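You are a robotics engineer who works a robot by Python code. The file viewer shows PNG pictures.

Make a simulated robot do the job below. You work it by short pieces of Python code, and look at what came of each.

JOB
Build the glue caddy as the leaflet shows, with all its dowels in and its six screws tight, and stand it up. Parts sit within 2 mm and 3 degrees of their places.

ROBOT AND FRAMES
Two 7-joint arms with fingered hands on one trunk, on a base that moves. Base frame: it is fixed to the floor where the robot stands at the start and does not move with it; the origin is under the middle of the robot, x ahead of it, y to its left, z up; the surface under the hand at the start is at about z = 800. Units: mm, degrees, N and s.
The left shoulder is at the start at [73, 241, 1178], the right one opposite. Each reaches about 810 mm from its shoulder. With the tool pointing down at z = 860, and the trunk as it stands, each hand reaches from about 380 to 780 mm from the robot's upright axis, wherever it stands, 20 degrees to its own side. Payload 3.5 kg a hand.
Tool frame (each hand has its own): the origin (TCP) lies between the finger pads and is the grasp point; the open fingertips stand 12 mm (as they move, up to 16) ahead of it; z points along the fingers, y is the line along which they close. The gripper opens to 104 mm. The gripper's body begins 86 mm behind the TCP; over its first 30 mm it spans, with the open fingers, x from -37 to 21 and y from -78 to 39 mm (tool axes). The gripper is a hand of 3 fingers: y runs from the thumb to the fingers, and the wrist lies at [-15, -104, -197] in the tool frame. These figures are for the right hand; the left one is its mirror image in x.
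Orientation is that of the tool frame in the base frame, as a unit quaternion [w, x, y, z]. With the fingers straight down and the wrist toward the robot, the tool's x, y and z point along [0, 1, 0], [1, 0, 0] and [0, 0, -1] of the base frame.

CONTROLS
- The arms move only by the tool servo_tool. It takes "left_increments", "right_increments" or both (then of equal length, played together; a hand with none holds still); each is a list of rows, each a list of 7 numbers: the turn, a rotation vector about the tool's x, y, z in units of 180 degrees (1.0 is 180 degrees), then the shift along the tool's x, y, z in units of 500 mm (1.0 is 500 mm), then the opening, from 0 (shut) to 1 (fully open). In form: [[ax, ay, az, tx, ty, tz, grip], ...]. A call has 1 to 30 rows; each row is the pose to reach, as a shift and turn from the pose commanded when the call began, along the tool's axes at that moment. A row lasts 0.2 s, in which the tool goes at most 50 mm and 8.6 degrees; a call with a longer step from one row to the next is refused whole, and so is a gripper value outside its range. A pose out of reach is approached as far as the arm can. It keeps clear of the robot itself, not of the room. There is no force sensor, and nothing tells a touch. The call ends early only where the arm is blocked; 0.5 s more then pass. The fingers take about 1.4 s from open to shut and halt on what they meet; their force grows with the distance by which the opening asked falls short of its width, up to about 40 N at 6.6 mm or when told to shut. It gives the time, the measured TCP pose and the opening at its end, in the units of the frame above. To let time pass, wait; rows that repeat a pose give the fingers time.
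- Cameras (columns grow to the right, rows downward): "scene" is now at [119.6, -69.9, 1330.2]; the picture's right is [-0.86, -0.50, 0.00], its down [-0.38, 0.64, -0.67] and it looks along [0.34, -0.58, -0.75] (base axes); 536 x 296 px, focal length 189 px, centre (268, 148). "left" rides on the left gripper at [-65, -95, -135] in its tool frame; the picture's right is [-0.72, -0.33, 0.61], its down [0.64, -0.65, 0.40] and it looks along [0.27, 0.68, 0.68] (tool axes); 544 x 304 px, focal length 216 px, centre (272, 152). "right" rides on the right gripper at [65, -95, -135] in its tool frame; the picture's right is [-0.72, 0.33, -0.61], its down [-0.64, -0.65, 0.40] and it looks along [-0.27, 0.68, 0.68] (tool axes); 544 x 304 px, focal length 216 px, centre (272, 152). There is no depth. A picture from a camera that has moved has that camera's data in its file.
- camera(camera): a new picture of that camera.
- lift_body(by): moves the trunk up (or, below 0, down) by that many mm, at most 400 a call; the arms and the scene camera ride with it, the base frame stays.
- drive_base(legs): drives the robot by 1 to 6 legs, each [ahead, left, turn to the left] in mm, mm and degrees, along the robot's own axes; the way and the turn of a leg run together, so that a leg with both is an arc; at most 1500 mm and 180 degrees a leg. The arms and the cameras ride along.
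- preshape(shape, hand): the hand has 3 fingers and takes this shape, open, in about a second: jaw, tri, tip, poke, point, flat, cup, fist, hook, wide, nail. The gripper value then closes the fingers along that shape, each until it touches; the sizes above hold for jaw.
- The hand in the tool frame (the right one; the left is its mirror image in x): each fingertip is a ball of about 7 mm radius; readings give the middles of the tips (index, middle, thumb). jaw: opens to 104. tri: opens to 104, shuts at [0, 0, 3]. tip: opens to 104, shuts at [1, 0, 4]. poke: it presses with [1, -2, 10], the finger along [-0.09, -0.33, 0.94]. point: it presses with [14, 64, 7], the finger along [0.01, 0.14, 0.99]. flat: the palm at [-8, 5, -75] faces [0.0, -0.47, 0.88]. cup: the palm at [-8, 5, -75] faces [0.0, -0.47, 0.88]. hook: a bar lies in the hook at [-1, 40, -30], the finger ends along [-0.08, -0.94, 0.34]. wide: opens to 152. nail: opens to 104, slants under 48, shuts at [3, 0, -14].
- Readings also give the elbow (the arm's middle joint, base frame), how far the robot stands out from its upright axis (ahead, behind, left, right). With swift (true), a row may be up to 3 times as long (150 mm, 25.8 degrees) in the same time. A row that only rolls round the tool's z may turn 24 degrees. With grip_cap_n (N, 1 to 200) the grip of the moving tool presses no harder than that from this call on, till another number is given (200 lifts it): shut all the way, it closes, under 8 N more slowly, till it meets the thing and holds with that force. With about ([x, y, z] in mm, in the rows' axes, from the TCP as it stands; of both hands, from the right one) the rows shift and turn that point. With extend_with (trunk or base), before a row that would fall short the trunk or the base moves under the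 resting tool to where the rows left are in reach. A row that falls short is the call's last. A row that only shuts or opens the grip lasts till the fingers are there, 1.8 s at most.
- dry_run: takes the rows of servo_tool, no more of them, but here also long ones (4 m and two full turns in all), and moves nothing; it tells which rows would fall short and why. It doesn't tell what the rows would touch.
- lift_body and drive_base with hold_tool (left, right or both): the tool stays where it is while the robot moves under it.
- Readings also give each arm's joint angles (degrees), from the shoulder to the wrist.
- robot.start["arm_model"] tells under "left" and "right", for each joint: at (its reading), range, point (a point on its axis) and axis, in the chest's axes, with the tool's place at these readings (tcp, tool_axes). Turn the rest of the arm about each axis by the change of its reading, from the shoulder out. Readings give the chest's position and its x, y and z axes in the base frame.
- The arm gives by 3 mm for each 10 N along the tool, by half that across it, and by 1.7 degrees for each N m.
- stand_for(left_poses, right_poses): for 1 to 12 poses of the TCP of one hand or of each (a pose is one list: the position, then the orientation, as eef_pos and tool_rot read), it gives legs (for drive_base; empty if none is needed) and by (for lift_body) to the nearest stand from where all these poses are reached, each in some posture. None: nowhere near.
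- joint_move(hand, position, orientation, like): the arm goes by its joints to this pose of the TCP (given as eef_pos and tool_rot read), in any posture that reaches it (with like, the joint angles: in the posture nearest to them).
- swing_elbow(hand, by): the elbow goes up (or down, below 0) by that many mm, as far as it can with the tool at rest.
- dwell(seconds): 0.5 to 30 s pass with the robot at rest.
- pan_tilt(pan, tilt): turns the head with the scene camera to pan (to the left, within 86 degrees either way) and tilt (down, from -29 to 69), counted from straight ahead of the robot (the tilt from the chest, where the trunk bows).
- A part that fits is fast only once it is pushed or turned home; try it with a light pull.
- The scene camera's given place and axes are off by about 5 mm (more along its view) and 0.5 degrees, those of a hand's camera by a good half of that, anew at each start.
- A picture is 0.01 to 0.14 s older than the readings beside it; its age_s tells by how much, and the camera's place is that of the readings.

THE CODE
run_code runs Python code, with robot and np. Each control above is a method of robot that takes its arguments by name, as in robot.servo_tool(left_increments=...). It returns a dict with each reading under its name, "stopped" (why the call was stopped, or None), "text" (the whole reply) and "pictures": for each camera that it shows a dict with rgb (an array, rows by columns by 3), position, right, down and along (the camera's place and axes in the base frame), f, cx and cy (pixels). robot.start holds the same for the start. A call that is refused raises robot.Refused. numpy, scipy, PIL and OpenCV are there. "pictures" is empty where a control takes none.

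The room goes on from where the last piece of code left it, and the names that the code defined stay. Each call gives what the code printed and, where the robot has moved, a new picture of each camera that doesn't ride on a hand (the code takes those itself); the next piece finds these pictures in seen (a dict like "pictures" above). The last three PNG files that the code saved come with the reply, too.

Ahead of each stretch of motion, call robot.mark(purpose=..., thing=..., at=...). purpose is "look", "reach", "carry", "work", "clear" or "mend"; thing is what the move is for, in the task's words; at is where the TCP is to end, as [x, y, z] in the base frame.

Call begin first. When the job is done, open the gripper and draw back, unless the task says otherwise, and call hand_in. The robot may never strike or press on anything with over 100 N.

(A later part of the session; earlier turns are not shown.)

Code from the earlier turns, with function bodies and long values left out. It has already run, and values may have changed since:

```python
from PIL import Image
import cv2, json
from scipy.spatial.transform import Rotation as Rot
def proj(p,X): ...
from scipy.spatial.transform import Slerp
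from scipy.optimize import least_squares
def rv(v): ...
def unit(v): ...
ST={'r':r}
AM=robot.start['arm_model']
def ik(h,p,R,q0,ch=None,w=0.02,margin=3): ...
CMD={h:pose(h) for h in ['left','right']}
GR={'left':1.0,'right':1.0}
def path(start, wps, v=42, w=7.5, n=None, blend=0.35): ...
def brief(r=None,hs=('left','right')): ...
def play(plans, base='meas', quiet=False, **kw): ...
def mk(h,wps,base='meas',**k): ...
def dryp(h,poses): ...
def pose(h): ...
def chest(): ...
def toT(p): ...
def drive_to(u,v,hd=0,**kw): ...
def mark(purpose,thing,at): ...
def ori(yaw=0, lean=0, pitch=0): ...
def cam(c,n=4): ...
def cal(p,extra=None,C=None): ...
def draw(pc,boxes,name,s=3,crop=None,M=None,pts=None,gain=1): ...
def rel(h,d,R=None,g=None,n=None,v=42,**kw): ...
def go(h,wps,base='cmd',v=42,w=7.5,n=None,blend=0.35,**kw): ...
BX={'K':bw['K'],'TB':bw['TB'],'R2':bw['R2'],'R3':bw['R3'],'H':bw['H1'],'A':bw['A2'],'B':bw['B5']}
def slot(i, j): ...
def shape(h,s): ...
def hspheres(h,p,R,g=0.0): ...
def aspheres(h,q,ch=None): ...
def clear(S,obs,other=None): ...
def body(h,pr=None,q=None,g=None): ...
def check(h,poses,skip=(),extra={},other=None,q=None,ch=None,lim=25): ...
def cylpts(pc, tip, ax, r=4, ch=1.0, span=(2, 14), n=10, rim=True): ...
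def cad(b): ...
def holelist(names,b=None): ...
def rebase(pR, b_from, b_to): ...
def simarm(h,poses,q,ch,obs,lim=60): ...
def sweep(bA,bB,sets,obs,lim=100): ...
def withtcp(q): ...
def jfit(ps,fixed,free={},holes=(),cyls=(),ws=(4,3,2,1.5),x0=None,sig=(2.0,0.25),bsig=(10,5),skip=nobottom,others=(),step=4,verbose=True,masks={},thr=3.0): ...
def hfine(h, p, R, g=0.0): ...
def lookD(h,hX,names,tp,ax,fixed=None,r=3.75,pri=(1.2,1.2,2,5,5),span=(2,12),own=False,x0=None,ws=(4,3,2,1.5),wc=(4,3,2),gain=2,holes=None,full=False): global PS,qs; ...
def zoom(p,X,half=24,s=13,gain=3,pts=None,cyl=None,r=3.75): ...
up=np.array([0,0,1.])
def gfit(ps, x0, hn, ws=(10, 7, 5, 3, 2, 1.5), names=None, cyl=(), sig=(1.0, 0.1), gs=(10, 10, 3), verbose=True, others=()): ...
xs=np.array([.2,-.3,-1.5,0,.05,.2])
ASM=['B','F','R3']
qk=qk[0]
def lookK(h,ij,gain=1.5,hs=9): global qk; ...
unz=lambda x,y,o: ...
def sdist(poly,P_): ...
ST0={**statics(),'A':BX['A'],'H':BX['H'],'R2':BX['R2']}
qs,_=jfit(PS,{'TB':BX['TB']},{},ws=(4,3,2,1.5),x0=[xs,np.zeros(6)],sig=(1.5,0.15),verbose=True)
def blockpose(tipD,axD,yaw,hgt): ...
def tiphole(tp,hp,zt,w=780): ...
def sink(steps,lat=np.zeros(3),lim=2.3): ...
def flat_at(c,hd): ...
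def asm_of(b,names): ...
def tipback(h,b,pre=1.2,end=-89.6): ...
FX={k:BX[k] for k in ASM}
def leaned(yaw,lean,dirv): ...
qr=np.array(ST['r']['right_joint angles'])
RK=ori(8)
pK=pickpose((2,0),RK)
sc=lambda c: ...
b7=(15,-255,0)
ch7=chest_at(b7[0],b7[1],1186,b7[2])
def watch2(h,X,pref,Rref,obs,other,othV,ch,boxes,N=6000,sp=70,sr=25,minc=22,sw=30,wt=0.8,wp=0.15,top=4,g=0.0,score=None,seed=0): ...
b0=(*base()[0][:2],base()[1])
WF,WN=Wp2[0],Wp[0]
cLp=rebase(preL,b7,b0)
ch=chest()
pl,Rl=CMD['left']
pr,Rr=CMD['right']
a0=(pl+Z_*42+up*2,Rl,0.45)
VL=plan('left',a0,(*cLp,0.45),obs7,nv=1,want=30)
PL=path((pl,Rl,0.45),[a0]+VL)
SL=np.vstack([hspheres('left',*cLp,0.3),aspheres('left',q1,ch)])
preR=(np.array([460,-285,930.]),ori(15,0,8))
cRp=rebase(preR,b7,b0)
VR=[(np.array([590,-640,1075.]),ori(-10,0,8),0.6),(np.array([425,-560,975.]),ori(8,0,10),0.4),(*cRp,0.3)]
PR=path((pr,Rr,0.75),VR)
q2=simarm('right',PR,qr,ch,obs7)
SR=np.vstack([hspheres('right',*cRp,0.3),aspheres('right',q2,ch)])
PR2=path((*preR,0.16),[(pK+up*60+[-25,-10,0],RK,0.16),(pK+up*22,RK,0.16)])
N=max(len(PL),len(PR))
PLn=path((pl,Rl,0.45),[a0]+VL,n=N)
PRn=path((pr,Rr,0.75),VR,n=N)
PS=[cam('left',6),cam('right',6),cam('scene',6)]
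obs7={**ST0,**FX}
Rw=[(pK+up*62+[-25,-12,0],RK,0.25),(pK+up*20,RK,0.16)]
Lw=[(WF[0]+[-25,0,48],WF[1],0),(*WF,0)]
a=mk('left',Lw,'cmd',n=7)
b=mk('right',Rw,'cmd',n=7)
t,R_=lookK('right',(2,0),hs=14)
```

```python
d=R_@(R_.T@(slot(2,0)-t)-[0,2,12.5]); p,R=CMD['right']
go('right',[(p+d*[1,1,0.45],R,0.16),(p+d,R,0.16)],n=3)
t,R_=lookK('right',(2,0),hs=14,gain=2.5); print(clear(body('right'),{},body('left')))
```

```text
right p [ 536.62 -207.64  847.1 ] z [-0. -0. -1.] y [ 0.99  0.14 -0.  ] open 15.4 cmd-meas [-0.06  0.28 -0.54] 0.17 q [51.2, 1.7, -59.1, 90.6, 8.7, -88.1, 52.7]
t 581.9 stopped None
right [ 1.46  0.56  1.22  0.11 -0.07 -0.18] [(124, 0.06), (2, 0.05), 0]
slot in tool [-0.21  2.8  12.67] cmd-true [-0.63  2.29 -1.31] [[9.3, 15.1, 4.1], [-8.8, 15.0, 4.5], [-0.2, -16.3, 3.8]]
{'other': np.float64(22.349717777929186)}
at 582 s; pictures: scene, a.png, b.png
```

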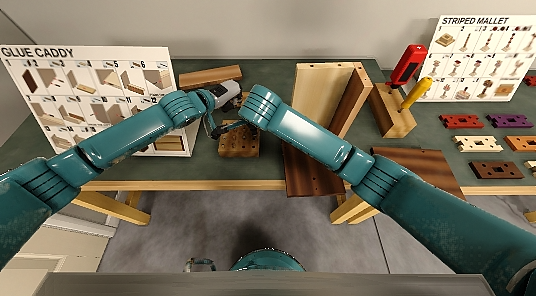

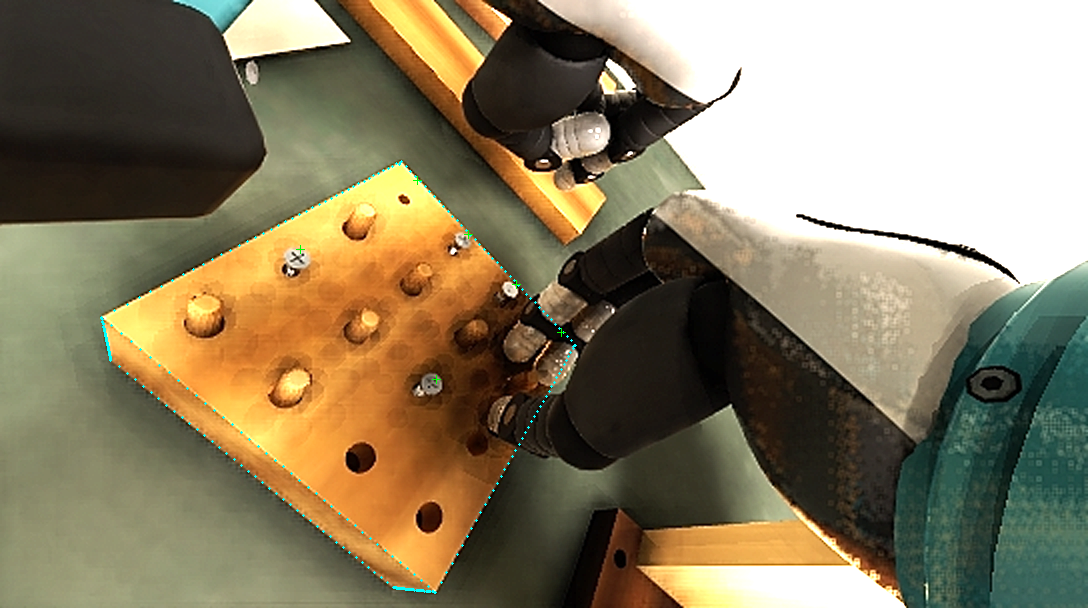

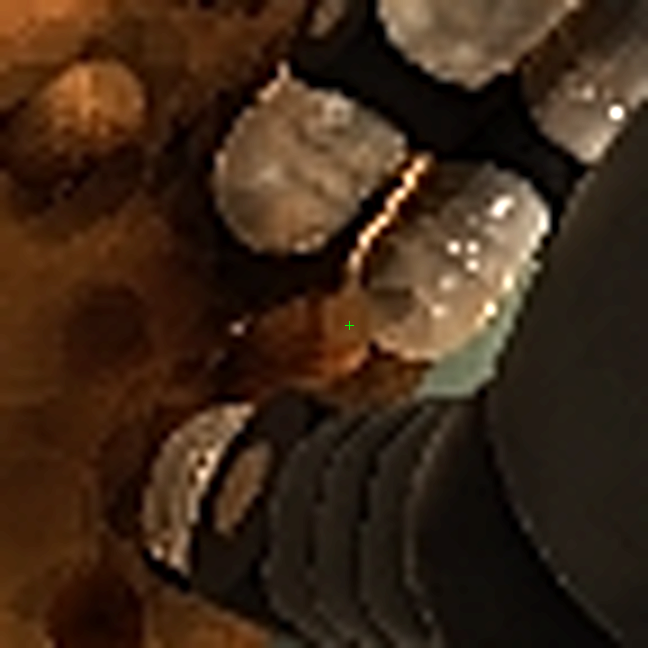

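```python
PS=[cam('left',6),cam('right',6),cam('scene',6)]
res=gfit(PS,[np.zeros(6),qk['x']*0,xs],['cL','sL'],ws=(5,3,2,1.5),sig=(1.5,0.15)); FX={k:BX[k] for k in ASM}; print(np.round(res,2))
O_,A_=cad(BX['B']); l_,Z_,X_=A_.T; HD=np.degrees(np.arctan2(-Z_[1],-Z_[0])); cL=O_+A_@[71,20,0]; obs7={**ST0,**FX}
dirL=Z_*np.cos(np.radians(40))+l_*np.sin(np.radians(40)); RI=leaned(HD+52,13,dirL); tp=np.array([0,2,28.7]); ax=np.array([0,0,1.])
pPre=cL+up*6+dirL*1.5-RI@tp
p,R=CMD['right']
lift_=[(p+up*z,R,0) for z in (7,15,24,34)]
Rw=[(p+up*40+[-12,-40,0],leaned(30,8,dirL),0),(pPre+dirL*16+up*14,RI,0),(pPre,RI,0)]
PR=lift_+path(lift_[-1],Rw,v=36,w=7.0)
pl,Rl=CMD['left']; PL=[(pl,Rl,0)]*6; PL+=path((pl,Rl,0),[((pl+WN[0])/2+up*14,Slerp([0,1],Rot.from_matrix([Rl,WN[1]]))(0.5).as_matrix(),0),(*WN,0)],n=len(PR)-6)
print(len(PL),len(PR))
def pair(PL,PR,obs,ch=None,lim=30):
    ch=ch or chest(); ql=np.array(ST['r']['left_joint angles']); qr=np.array(ST['r']['right_joint angles']); N=max(len(PL),len(PR)); o=[]; W={}; em=0
    for i in range(N):
        a=PL[min(i,len(PL)-1)]; b=PR[min(i,len(PR)-1)]; ql,e1=ik('left',a[0],a[1],ql,ch,margin=1); qr,e2=ik('right',b[0],b[1],qr,ch,margin=1); em=max(em,e1,e2)
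        SL=np.vstack([hfine('left',*a),aspheres('left',ql,ch)]); SR=np.vstack([hfine('right',*b),aspheres('right',qr,ch)]); o.append(round(clear(SL,{},SR)['other']))
        for nm,S in (('L',SL),('R',SR)):
            for k,v in clear(S,obs).items():
                if (nm,k) not in W or v<W[nm,k][0]: W[nm,k]=(round(v),i)
    lo_,hi_=np.array(AM['left']['range']).T; lo2,hi2=np.array(AM['right']['range']).T
    print('apart',o,'ikerr',round(em,1),'jm',round(np.minimum(ql-lo_,hi_-ql).min()),round(np.minimum(qr-lo2,hi2-qr).min()),{k:v for k,v in W.items() if v[0]<lim}); return min(o),W
pair(PL,PR,obs7); print([(x[0]+x[1]@tp).round(0).tolist() for x in PR])
```

```text
assembly moved [-0.28  0.63  0.36] now [ 443.58 -379.96  809.2 ] [  0.   -0.  -87.1]
[[ 0.36 -0.35 -0.77  0.02  0.03 -0.01]
 [-0.04  0.59 -0.02  0.    0.01  0.07]
 [-0.43 -0.95 -0.21 -0.    0.03  0.11]]
13 13
apart [25, 23, 21, 22, 27, 37, 40, 37, 36, 35, 35, 33, 29] ikerr 0.0 jm 40 37 {('L', 'leaflet'): (26, 5), ('L', 'Kp'): (22, 12), ('R', 'Kp'): (-6, 0), ('R', 'B'): (21, 12), ('R', 'F'): (4, 12), ('R', 'R3'): (19, 12)}
[[539.0, -207.0, 825.0], [539.0, -207.0, 833.0], [539.0, -207.0, 842.0], [539.0, -207.0, 852.0], [537.0, -214.0, 853.0], [534.0, -226.0, 855.0], [532.0, -237.0, 856.0], [529.0, -249.0, 856.0], [524.0, -261.0, 853.0], [520.0, -273.0, 848.0], [515.0, -284.0, 842.0], [514.0, -297.0, 834.0], [524.0, -304.0, 824.0]]
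at 582 s; pictures: none, as the robot has not moved
```

```python
play({'right':[(p,R,0.0)]},'cmd',grip_cap_n=5,quiet=True); print(ST['r']['right_fingertips'],ST['r']['right_opening'])
mark('carry','dowel',pPre)
play({'right':lift_},'cmd'); print(ST['r']['right_fingertips'])
PS=[cam('left',6),cam('right',6)]; t,R_=withtcp(cal(PS[1],np.zeros(6)))['tcp']
Image.fromarray(np.hstack([zoom(cal(q,np.zeros(6)),t+R_@[0,2,14],half=40,s=9,gain=g_,pts=[t+R_@tp])[0] for q,g_ in zip(PS,(1.5,2))])).save('a.png')
```

```text
[[9.5, 5.2, 3.3], [-9.5, 7.1, 4.2], [-0.2, -10.0, 3.3]] 0.3
right p [ 536.1  -207.41  882.7 ] z [-0. -0. -1.] y [ 0.99  0.14 -0.  ] open 0.3 cmd-meas [ 0.46  0.06 -2.14] 0.17 q [53.6, 0.8, -57.1, 93.4, 10.3, -93.2, 51.5]
t 583.9 stopped None
[[9.0, 3.6, 3.9], [-8.4, 6.0, 4.1], [0.3, -6.5, 3.4]]
at 584 s; pictures: scene, a.png
```

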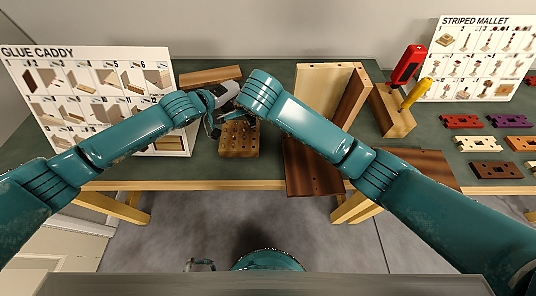

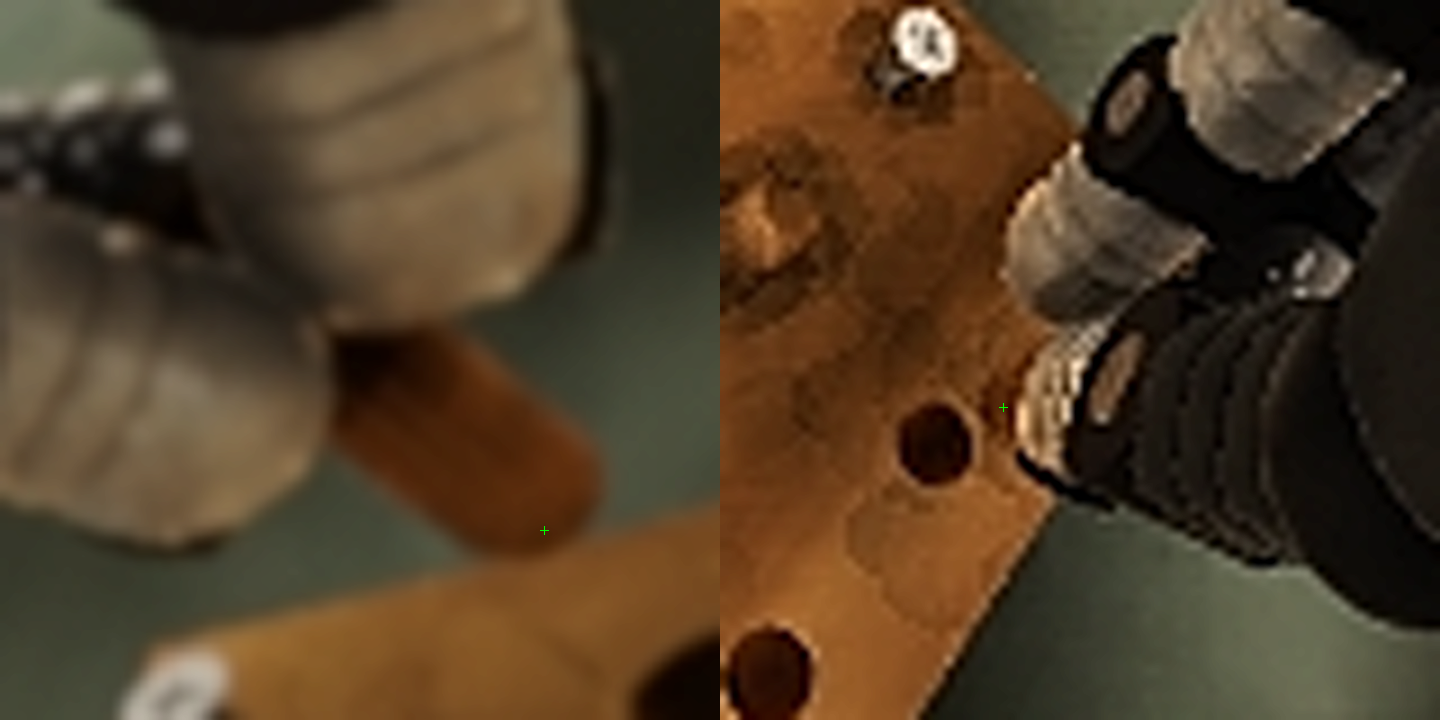

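```python
play({'left':PL[4:],'right':PR[4:]},'cmd'); print(ST['r']['right_fingertips'])
tp=np.array([0,3.0,28.3]); x0_=[np.zeros(6),np.zeros(6)]
t,R_,tq,aq=lookD('right',cL,['cL','sL'],tp,ax,full=True,pri=(1.5,1.5,2,6,6),span=(2,14))
```

```text
left p [ 623.23 -250.89  883.7 ] z [ 0.66 -0.35 -0.66] y [ 0.5  -0.46  0.74] open 0.1 cmd-meas [ 1.47 -0.34 -1.17] 0.38 q [33.6, 16.7, -44.4, 91.1, -6.6, -15.8, 28.3]
right p [ 516.77 -301.75  853.9 ] z [ 0.18 -0.13 -0.97] y [ 0.57  0.82 -0.01] open 0.3 cmd-meas [ 0.55  0.22 -1.72] 0.16 q [53.9, 27.8, -61.5, 108.2, 36.2, -69.9, 7.4]
t 586.2 stopped None
[[9.0, 3.6, 3.9], [-8.4, 6.0, 4.1], [0.3, -6.5, 3.4]]
left [ 0.08 -1.1   0.83  0.08  0.19  0.14] [(73, 0.27), (2, 0.15), 0]
right [-0.13  0.7   0.64  0.07 -0.01 -0.03] [(59, 0.19), (2, 0.04), 0]
tip [-0.5   2.63 27.28] ax [-0.02  0.07  1.  ] world ax [ 0.23 -0.08 -0.97] tip-hole [-1.3   1.34  8.28] cmd-true [ 0.58  0.08 -0.81]
at 586 s; pictures: scene, b.png, a.png
```

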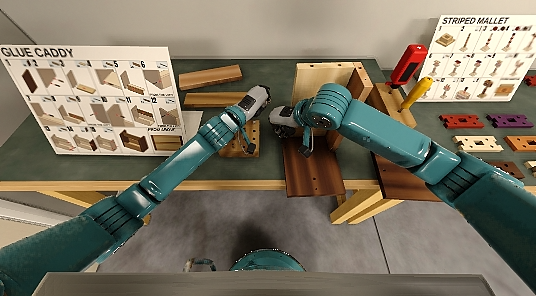

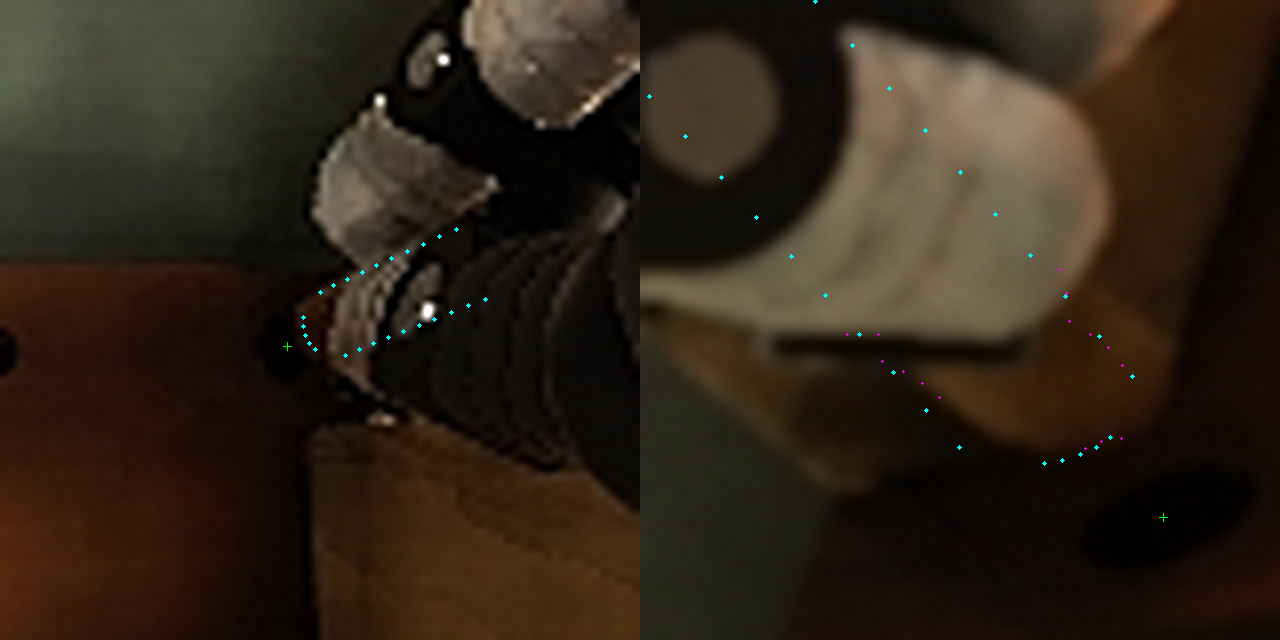

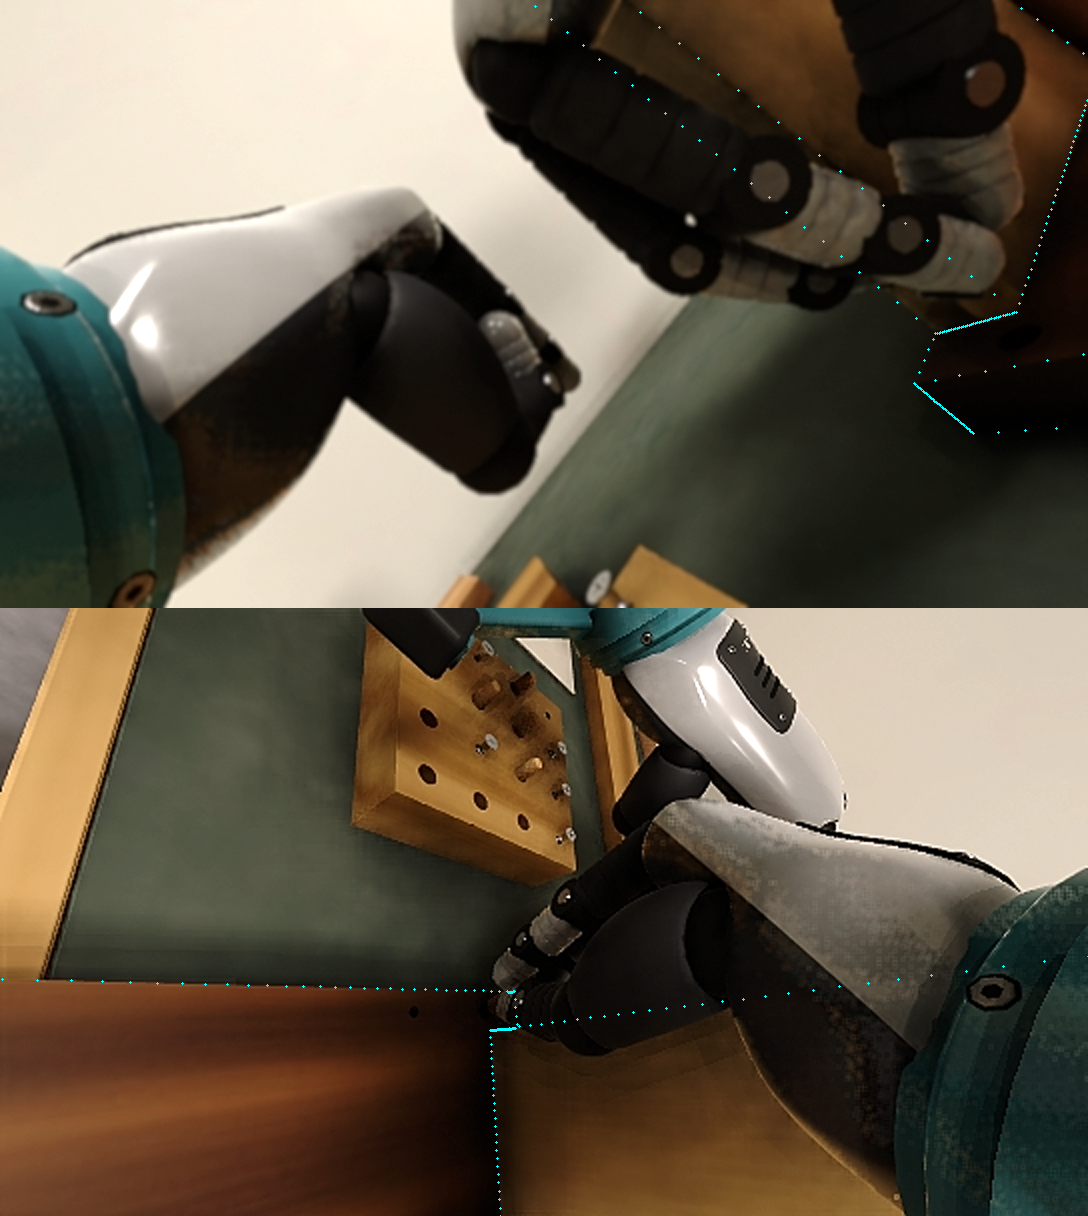

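```python
def gz(q,X,half,S=760,gam=0.5,gain=1.3,pts=(),cyl=None,r=4.0,span=(1,29)):
    uv0=proj(q,X).round().astype(int); x0=int(np.clip(uv0[0]-half,0,q['rgb'].shape[1]-2*half)); y0=int(np.clip(uv0[1]-half,0,q['rgb'].shape[0]-2*half)); s=S/2/half
    c=(q['rgbf'] if 'rgbf' in q else q['rgb'].astype(np.float32))[y0:y0+2*half,x0:x0+2*half]
    im=cv2.resize(np.clip(gain*(c/255.)**gam,0,1).astype(np.float32),(S,S),interpolation=cv2.INTER_CUBIC); im=np.clip(im*255,0,255).astype(np.uint8).copy()
    f=lambda uv:tuple(int(round(k)) for k in ((uv[0]-x0+.5)*s-.5,(uv[1]-y0+.5)*s-.5))
    for P in pts: cv2.drawMarker(im,f(proj(q,P)),(0,255,0),cv2.MARKER_CROSS,9,1)
    if cyl is not None:
        for uv in cylpts(q,cyl[0],cyl[1],r,1,span)[0]: cv2.circle(im,f(uv),2,(0,255,255),-1)
    return im,(x0,y0,s)
def cam(c,n=4):
    ims=[]
    for i in range(n):
        r=robot.camera(camera=c); ims.append(r['pictures'][c]['rgb'].astype(np.float32))
    p=toT(r['pictures'][c]); p['name']=c; p['rgbf']=np.mean(ims,0)
    p['rgb']=np.clip(p['rgbf']+.5,0,255).astype(np.uint8)
    if c!='scene': p['tool']=pose(c); p['cmd']=CMD[c]; p['q']=ST['r'][c+'_joint angles']; p['open']=ST['r'][c+'_opening']
    p['t']=ST['r']['t']; p['chest']=chest()
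    return p
def ringpts(X,r=4,n=16,nrm=up):
    a=unit(np.cross(nrm,[0.3,0.5,0.81])); b=np.cross(nrm,a); return [X+r*(a*np.cos(k)+b*np.sin(k)) for k in np.linspace(0,2*np.pi,n,endpoint=False)]
x0_=[q['x'] for q in qs]; PS=[cam('left',16),cam('right',16)]; qs=[dict(withtcp(cal(p,x)),x=x) for p,x in zip(PS,x0_)]
Z=[gz(q,cL+up*7,hf,pts=[cL]+ringpts(cL),gam=0.55,gain=2.0) for q,hf in zip(qs,(32,20))]; ZO=[z[1] for z in Z]
Image.fromarray(np.hstack([z[0] for z in Z])).save('a.png')
```

```text
at 586 s; pictures: a.png
```

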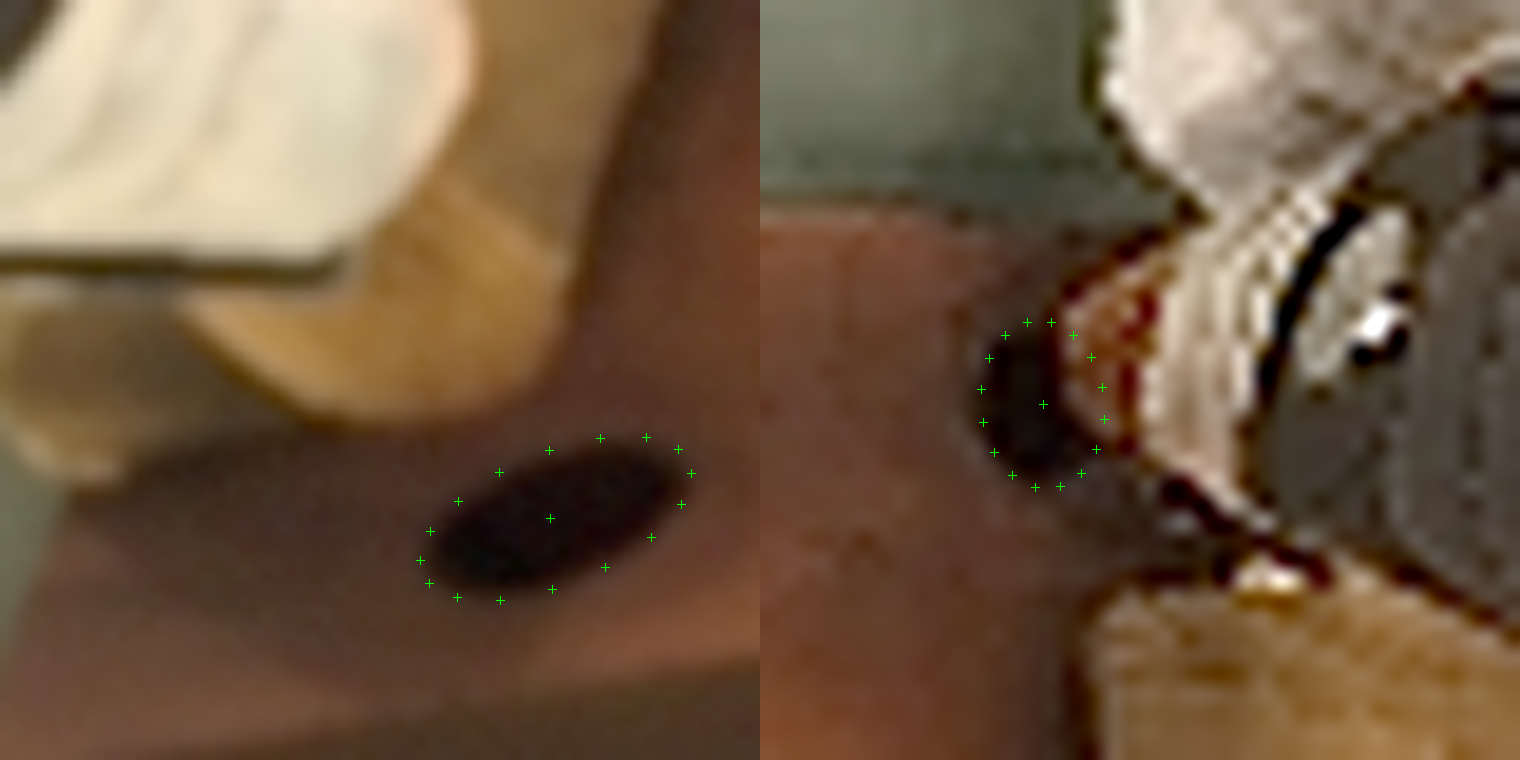

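```python
def dowhull(tip,a,r=4.0,ch=1.0,L=30):
    e1=unit(np.cross(a,[0.3,0.8,0.5])); e2=np.cross(a,e1); k=np.linspace(0,2*np.pi,40,endpoint=False); c=np.outer(np.cos(k),e1)+np.outer(np.sin(k),e2)
    return np.vstack([tip+c*(r-ch),tip-a*ch+c*r,tip-a*(L-ch)+c*r,tip-a*L+c*(r-ch)])
def dowfit(h,ptsL,ptsR,tp,ax,hX,S=760,grip_=None,pri=(2,2,2,8,8),show=True,hf=(32,20),cen=7):
    t,R_=qs[0 if h=='left' else 1]['tcp']; U=[np.array([unz(x-S*i,y,ZO[i]) for x,y in P]) for i,P in enumerate((ptsL,ptsR))]
    un=lambda x:(tp+x[:3],rv([x[3],x[4],0])@ax)
    def f(x):
        a,b=un(x); H_=dowhull(t+R_@a,R_@b); o=[sdist(proj(q,H_),u)/0.5 for q,u in zip(qs,U) if len(u)]
        if grip_ is not None: o.append(((a-b*(a[2]-3.5)/b[2])[:2]-grip_)/1.0)
        return np.concatenate(o+[x/np.array(pri)])
    s=least_squares(f,np.zeros(5),jac=lambda x:(lambda f0:np.array([(f(x+np.eye(5)[k]*.03)-f0)/.03 for k in range(5)]).T)(f(x)),loss='soft_l1'); a,b=un(s.x)
    print('tip',a.round(2),'ax',b.round(3),'world ax',(R_@b).round(3),'tip-hole',(t+R_@a-hX).round(2),'rms',round(np.sqrt(np.mean(s.fun**2)),2),'cmd-true',(CMD[h][0]-t).round(2))
    if show: Image.fromarray(np.hstack([gz(q,hX+up*cen,k,pts=[hX],gam=0.55,gain=2.0,cyl=(t+R_@a,R_@b))[0] for q,k in zip(qs,hf)])).save('a.png')
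    return t,R_,a,b
t,R_,tq,aq=dowfit('right',[(190,312),(250,372),(300,407),(360,426),(430,426),(500,406),(545,365),(563,320),(553,268),(510,220),(455,178)],[(1170,232),(1110,262),(1068,298),(1058,350),(1068,410),(1108,447)],tp,ax,cL,grip_=np.array([0,3.5]))
```

```text
tip [ 0.46  1.24 26.98] ax [ 0.   -0.04  1.  ] world ax [ 0.15 -0.17 -0.97] tip-hole [-2.92  0.78  8.37] rms 0.71 cmd-true [ 0.58  0.08 -0.81]
at 586 s; pictures: a.png
```

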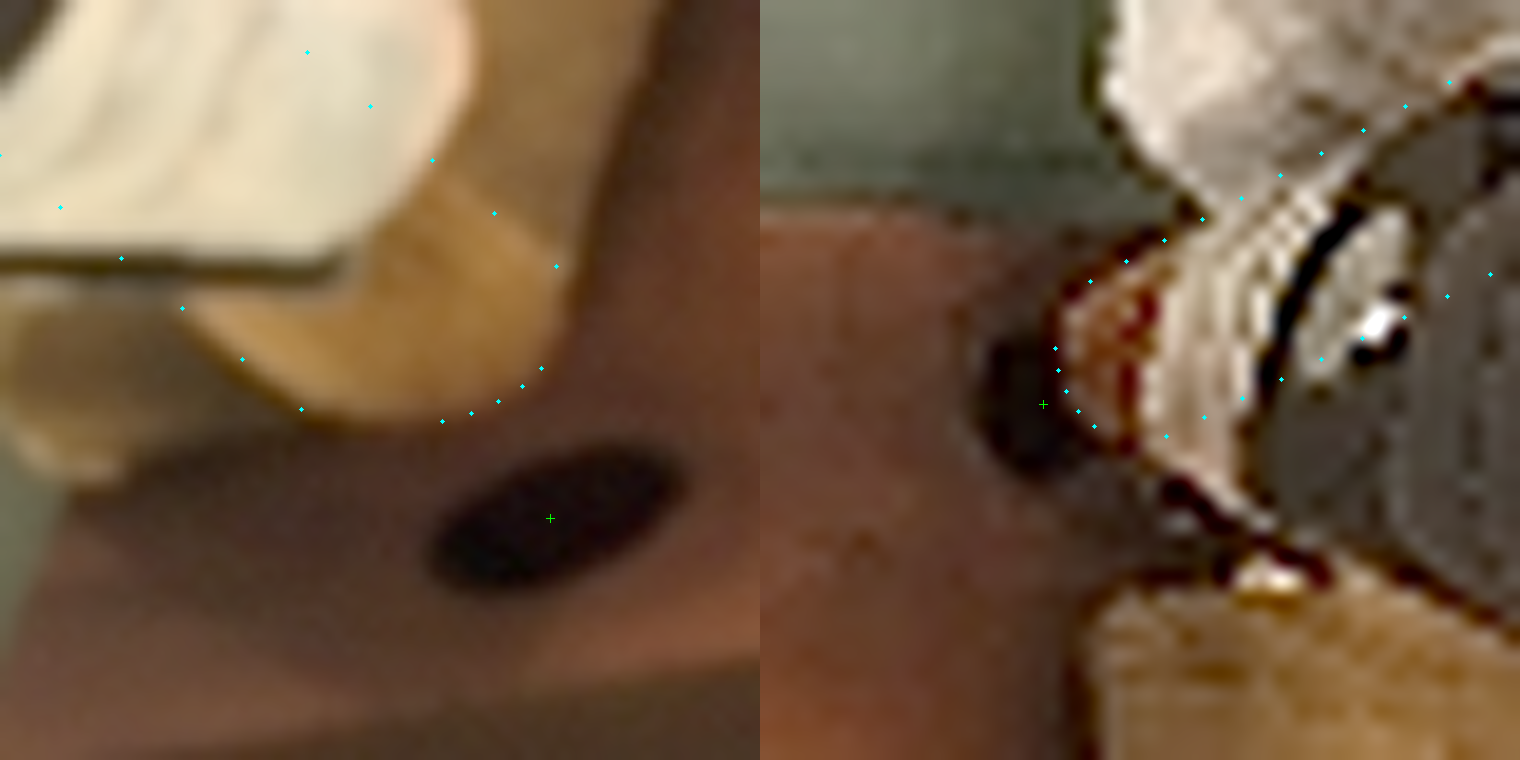

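```python
def lookD2(h,hX,names,tp,ax,hf=(26,18),cen=4,holes=None,fixed=None,n=12):
    global qs,PS,x0_,ZO
    PS=[cam('left',n),cam('right',n)]; i=0 if h=='left' else 1
    qs,_=jfit(PS,fixed or FX,{},holes=holelist(names) if holes is None else holes,ws=(3,2,1.5),x0=x0_,sig=(2,0.15),verbose=False); x0_=[q['x'] for q in qs]; t,R_=qs[i]['tcp']
    print('no slip: tip-hole',(t+R_@tp-hX).round(2),'cmd-true',(CMD[h][0]-t).round(2),'cmd-meas',(CMD[h][0]-pose(h)[0]).round(2),ST['r'][h+'_fingertips'])
    Z=[gz(q,hX+up*cen,k,pts=[hX],gam=0.55,gain=2.0,cyl=(t+R_@tp,R_@ax)) for q,k in zip(qs,hf)]; ZO=[z[1] for z in Z]
    Image.fromarray(np.hstack([z[0] for z in Z])).save('a.png'); return t,R_
d=cL+up*1.3-(t+R_@tq); rel('right',d,n=2)
t,R_=lookD2('right',cL,['sL'],tq,aq)
```

```text
right p [ 519.21 -301.11  846.5 ] z [ 0.18 -0.14 -0.97] y [ 0.58  0.82 -0.01] open 0.3 cmd-meas [ 1.04 -1.21 -1.39] 0.2 q [53.5, 27.5, -61.7, 106.7, 35.8, -68.7, 6.8]
t 587.0 stopped None
no slip: tip-hole [1.02 0.53 0.54] cmd-true [-0.47 -0.51 -0.05] cmd-meas [ 1.04 -1.21 -1.39] [[9.0, 3.6, 3.9], [-8.4, 6.0, 4.1], [0.3, -6.5, 3.4]]
at 587 s; pictures: scene, a.png
```

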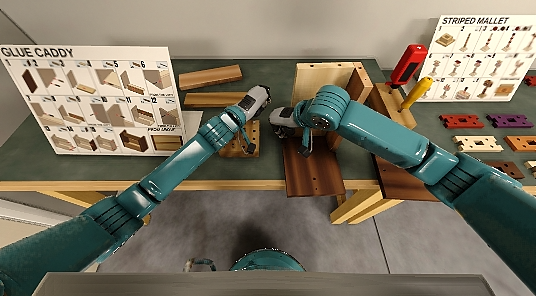

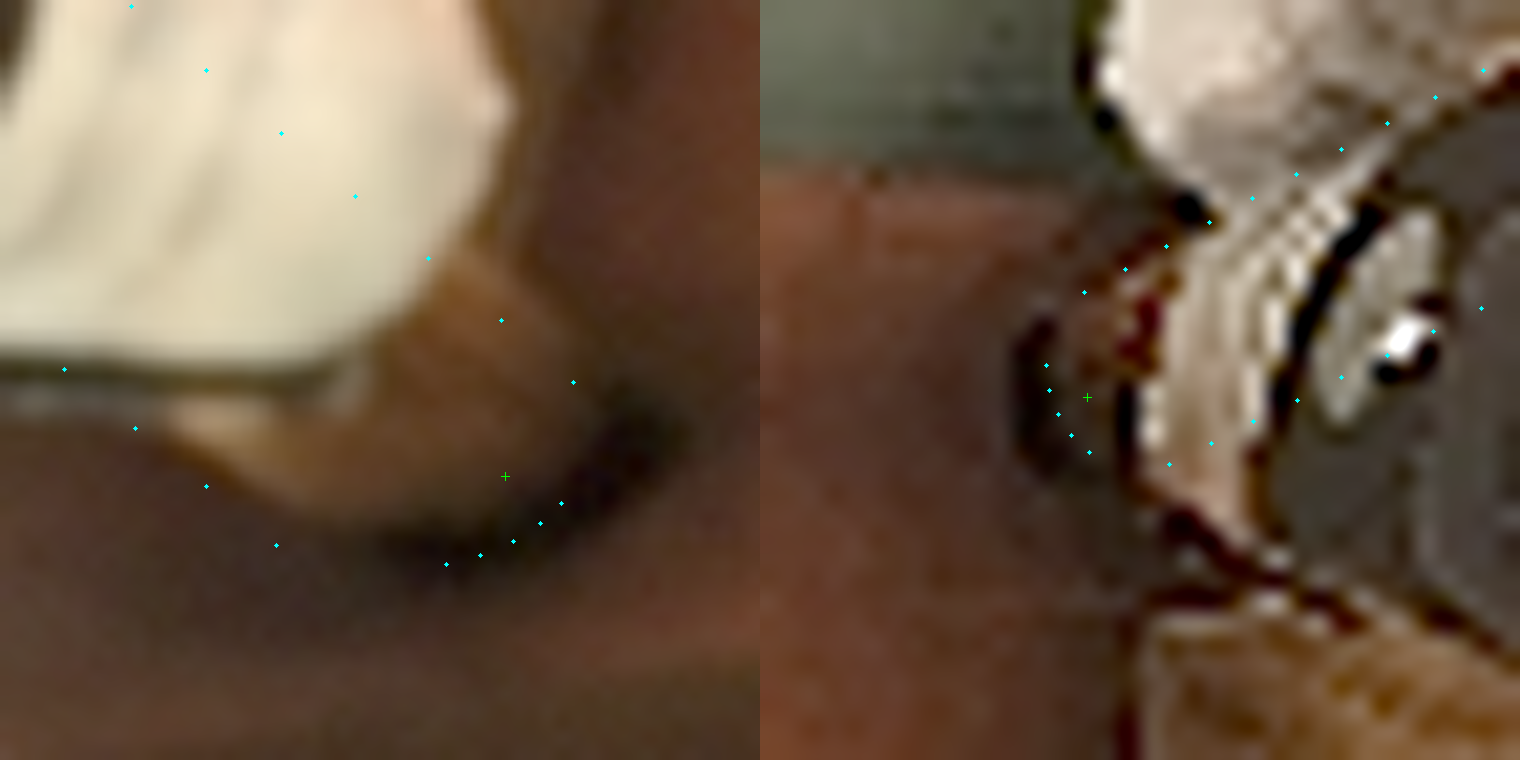

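```python
t,R_,tq,aq=dowfit('right',[(170,432),(240,482),(300,515),(370,531),(440,524),(510,492),(560,440),(578,380),(558,328),(510,275),(470,238)],[(1160,245),(1100,285),(1064,325),(1058,370),(1070,420)],tq,aq,cL,grip_=np.array([0,3.0]),pri=(1,1,1,3,3),hf=(26,18),cen=4)
Image.fromarray(np.hstack([gz(q,cL+up*4,k,pts=[cL]+ringpts(cL),gam=0.5,gain=2.3,cyl=(t+R_@tq,R_@aq))[0] for q,k in zip(qs,(26,18))])).save('a.png')
```

```text
tip [ 0.72  0.59 25.23] ax [ 0.01 -0.07  1.  ] world ax [ 0.14 -0.18 -0.97] tip-hole [0.13 0.38 2.2 ] rms 0.87 cmd-true [-0.47 -0.51 -0.05]
at 587 s; pictures: a.png
```

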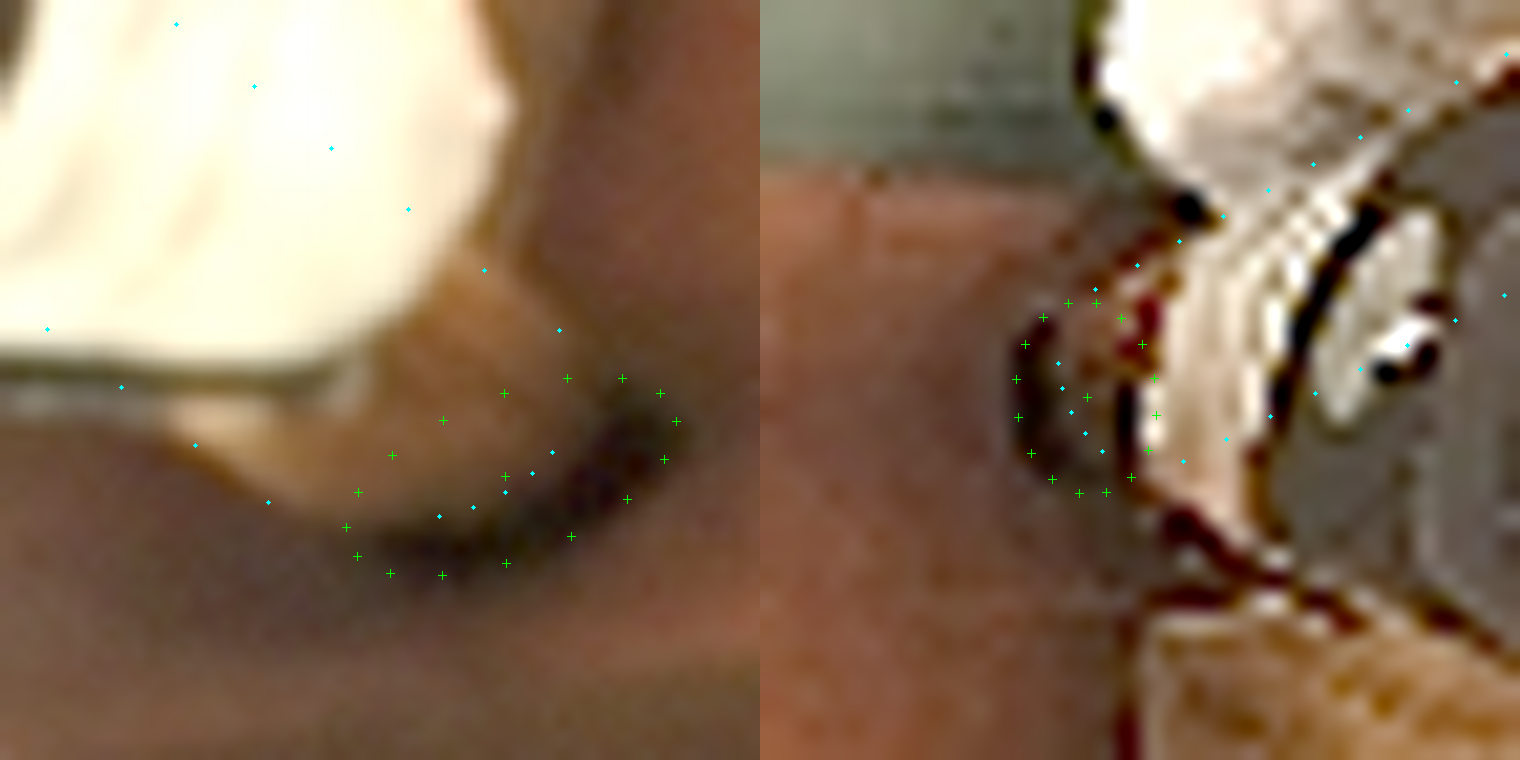

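```python
p,R=CMD['right']; aw=R_@aq; sw_=aw*[1,1,0]*22.0
mark('work','dowel',p+sw_-up*11)
W=[p+[-0.1,-0.3,-2.2],p+[-0.1,-0.3,-4.0],p+sw_*0.4+[-0.1,-0.3,-5.2],p+sw_*0.8+[-0.1,-0.3,-6.6],p+sw_+[-0.1,-0.3,-8.5]]
print({k:round(v,1) for k,v in clear(hfine('right',t+(W[-1]-p),R_,0.0),FX).items()})
play({'right':[(w,R,0) for w in W]},'cmd')
t,R_=lookD2('right',cL,['sL'],tq,aq)
Z=[gz(q,cL+up*6,k,pts=[cL],gam=0.5,gain=2.3,cyl=(cL-up*2,-up)) for q,k in zip(qs,(32,20))]; ZO=[z[1] for z in Z]; Image.fromarray(np.hstack([z[0] for z in Z])).save('a.png')
print('grip point-hole',(t+R_@[0,3,3.5]-cL).round(2))
```

```text
{'B': np.float64(5.7), 'F': np.float64(-0.8), 'R3': np.float64(22.2)}
right p [ 523.83 -306.27  837.7 ] z [ 0.18 -0.13 -0.97] y [ 0.58  0.82 -0.01] open 0.3 cmd-meas [-0.71 -0.42 -1.09] 0.23 q [52.8, 28.0, -61.7, 105.6, 35.8, -66.9, 5.9]
t 588.3 stopped None
no slip: tip-hole [ 2.18 -3.23 -5.6 ] cmd-true [ 0.39 -1.17 -0.76] cmd-meas [-0.71 -0.42 -1.09] [[9.0, 3.6, 3.9], [-8.4, 6.0, 4.1], [0.3, -6.5, 3.4]]
grip point-hole [ 0.25  1.18 15.74]
at 588 s; pictures: scene, a.png
```

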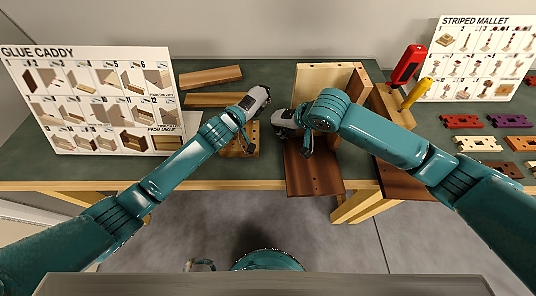

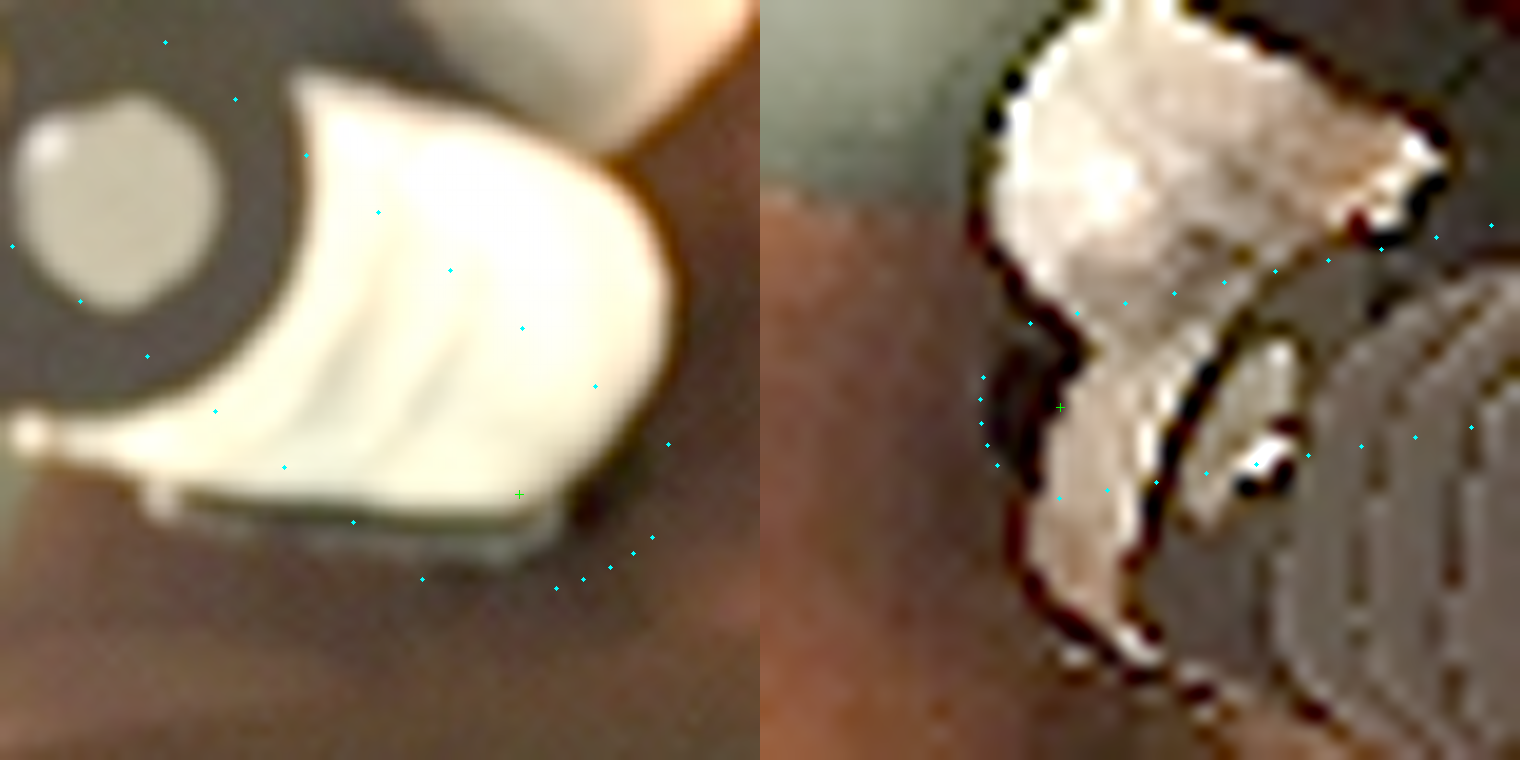

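```python
PS=[cam('left',24),cam('right',24)]; qs=[dict(withtcp(cal(p,x)),x=x) for p,x in zip(PS,x0_)]
Z=[gz(q,cL+up*14,k,pts=[cL]+ringpts(cL),gam=0.55,gain=1.8) for q,k in zip(qs,(75,45))]; Image.fromarray(np.hstack([z[0] for z in Z])).save('a.png')
Z=[gz(q,cL+up*1,k,pts=ringpts(cL,n=8),gam=0.6,gain=4.5) for q,k in zip(qs,(22,14))]; Image.fromarray(np.hstack([z[0] for z in Z])).save('b.png')
```

```text
at 588 s; pictures: a.png, b.png
```

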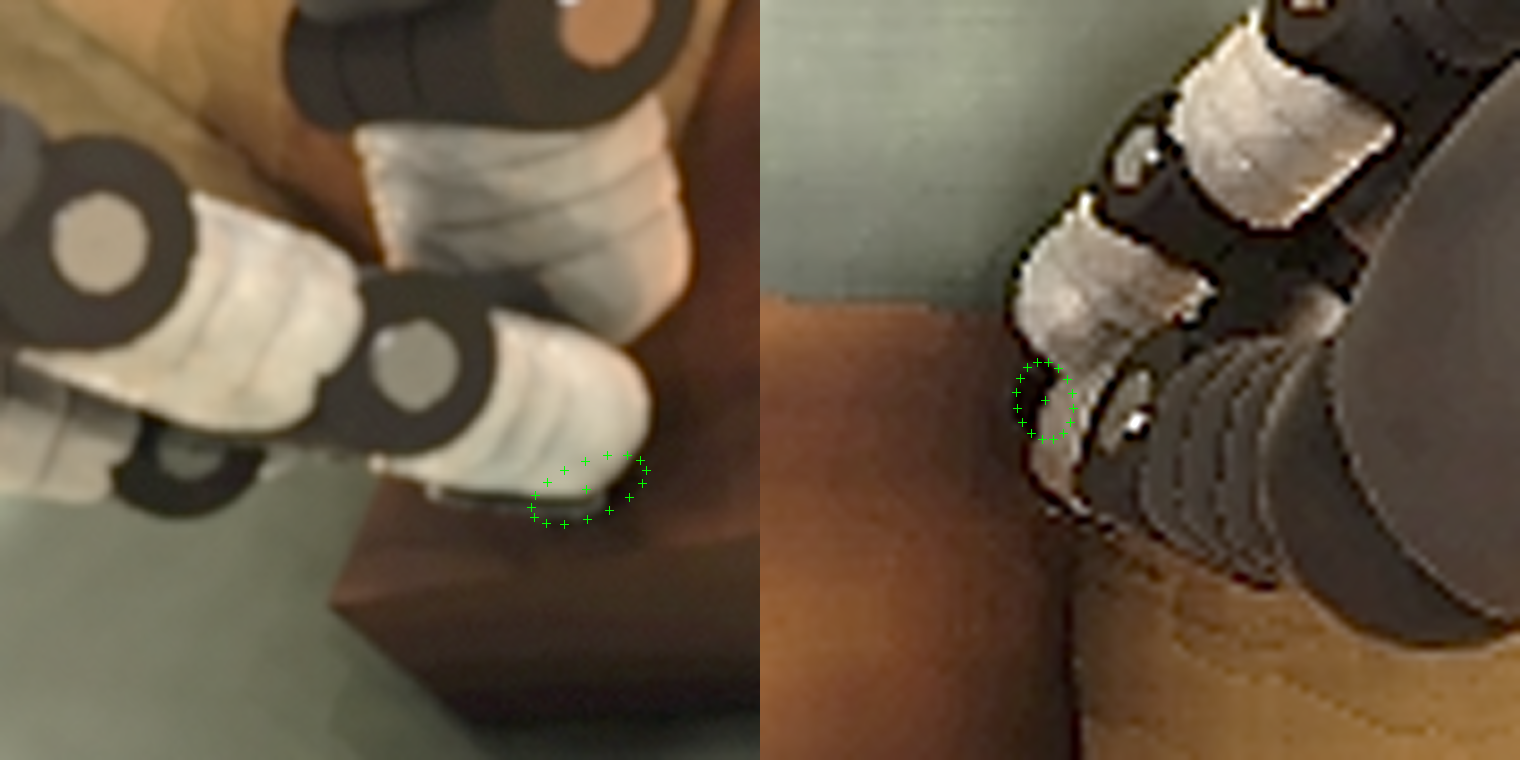

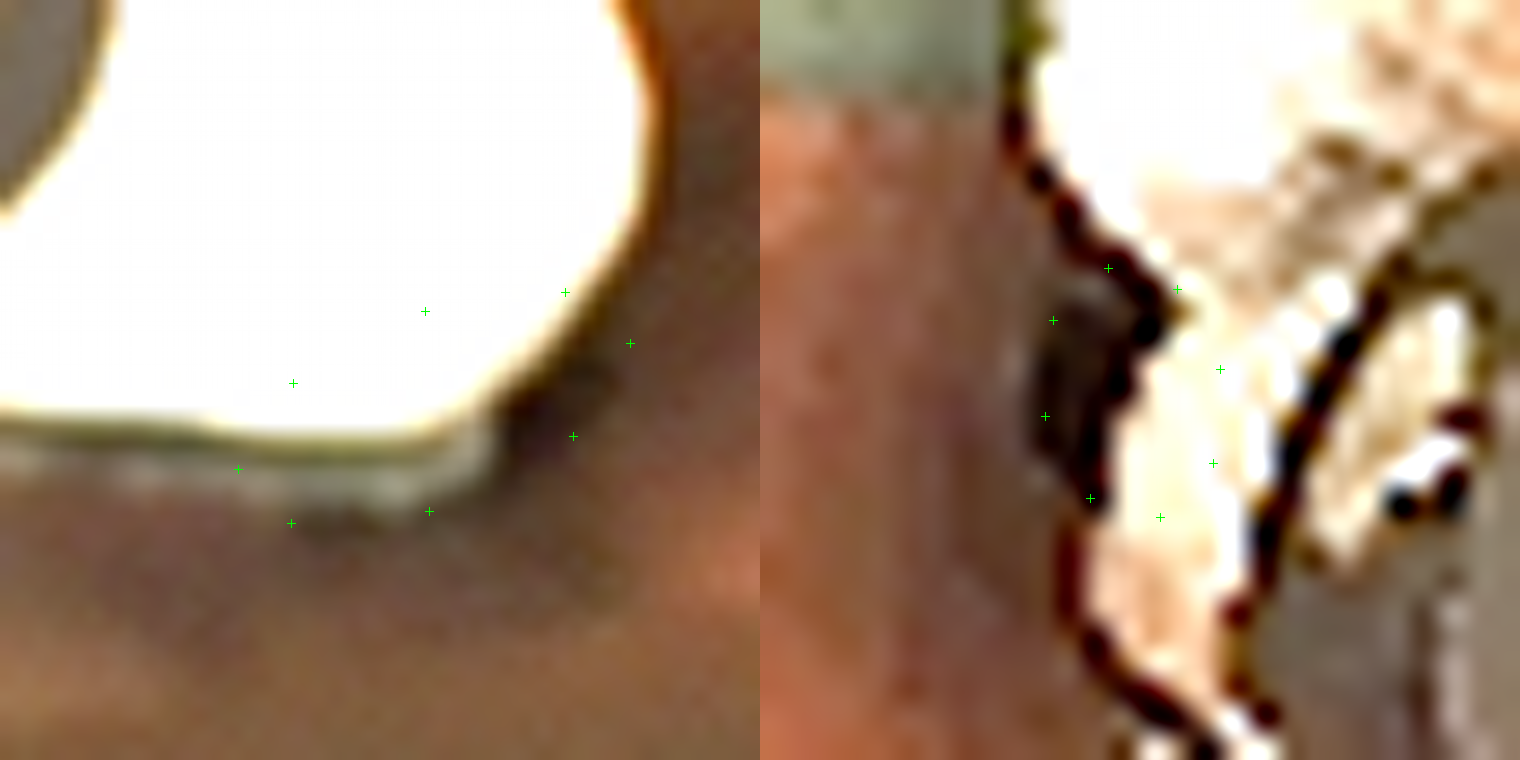

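```python
mark('mend','dowel',CMD['right'][0]+up*8)
rel('right',np.array([-1.0,1.2,8.0]),n=2)
t,R_=lookD2('right',cL,['sL'],tq,aq,hf=(32,20),cen=7)
```

```text
right p [ 519.7 -307.8  843.8] z [ 0.18 -0.14 -0.97] y [ 0.58  0.82 -0.01] open 0.3 cmd-meas [2.41 2.31 0.81] 0.27 q [53.2, 28.1, -61.5, 106.5, 36.3, -68.1, 6.2]
t 589.1 stopped None
no slip: tip-hole [ 0.04 -5.31 -0.38] cmd-true [1.41 2.02 2.01] cmd-meas [2.41 2.31 0.81] [[9.0, 3.6, 3.9], [-8.1, 7.4, 3.4], [0.3, -6.5, 3.4]]
at 589 s; pictures: scene, a.png
```

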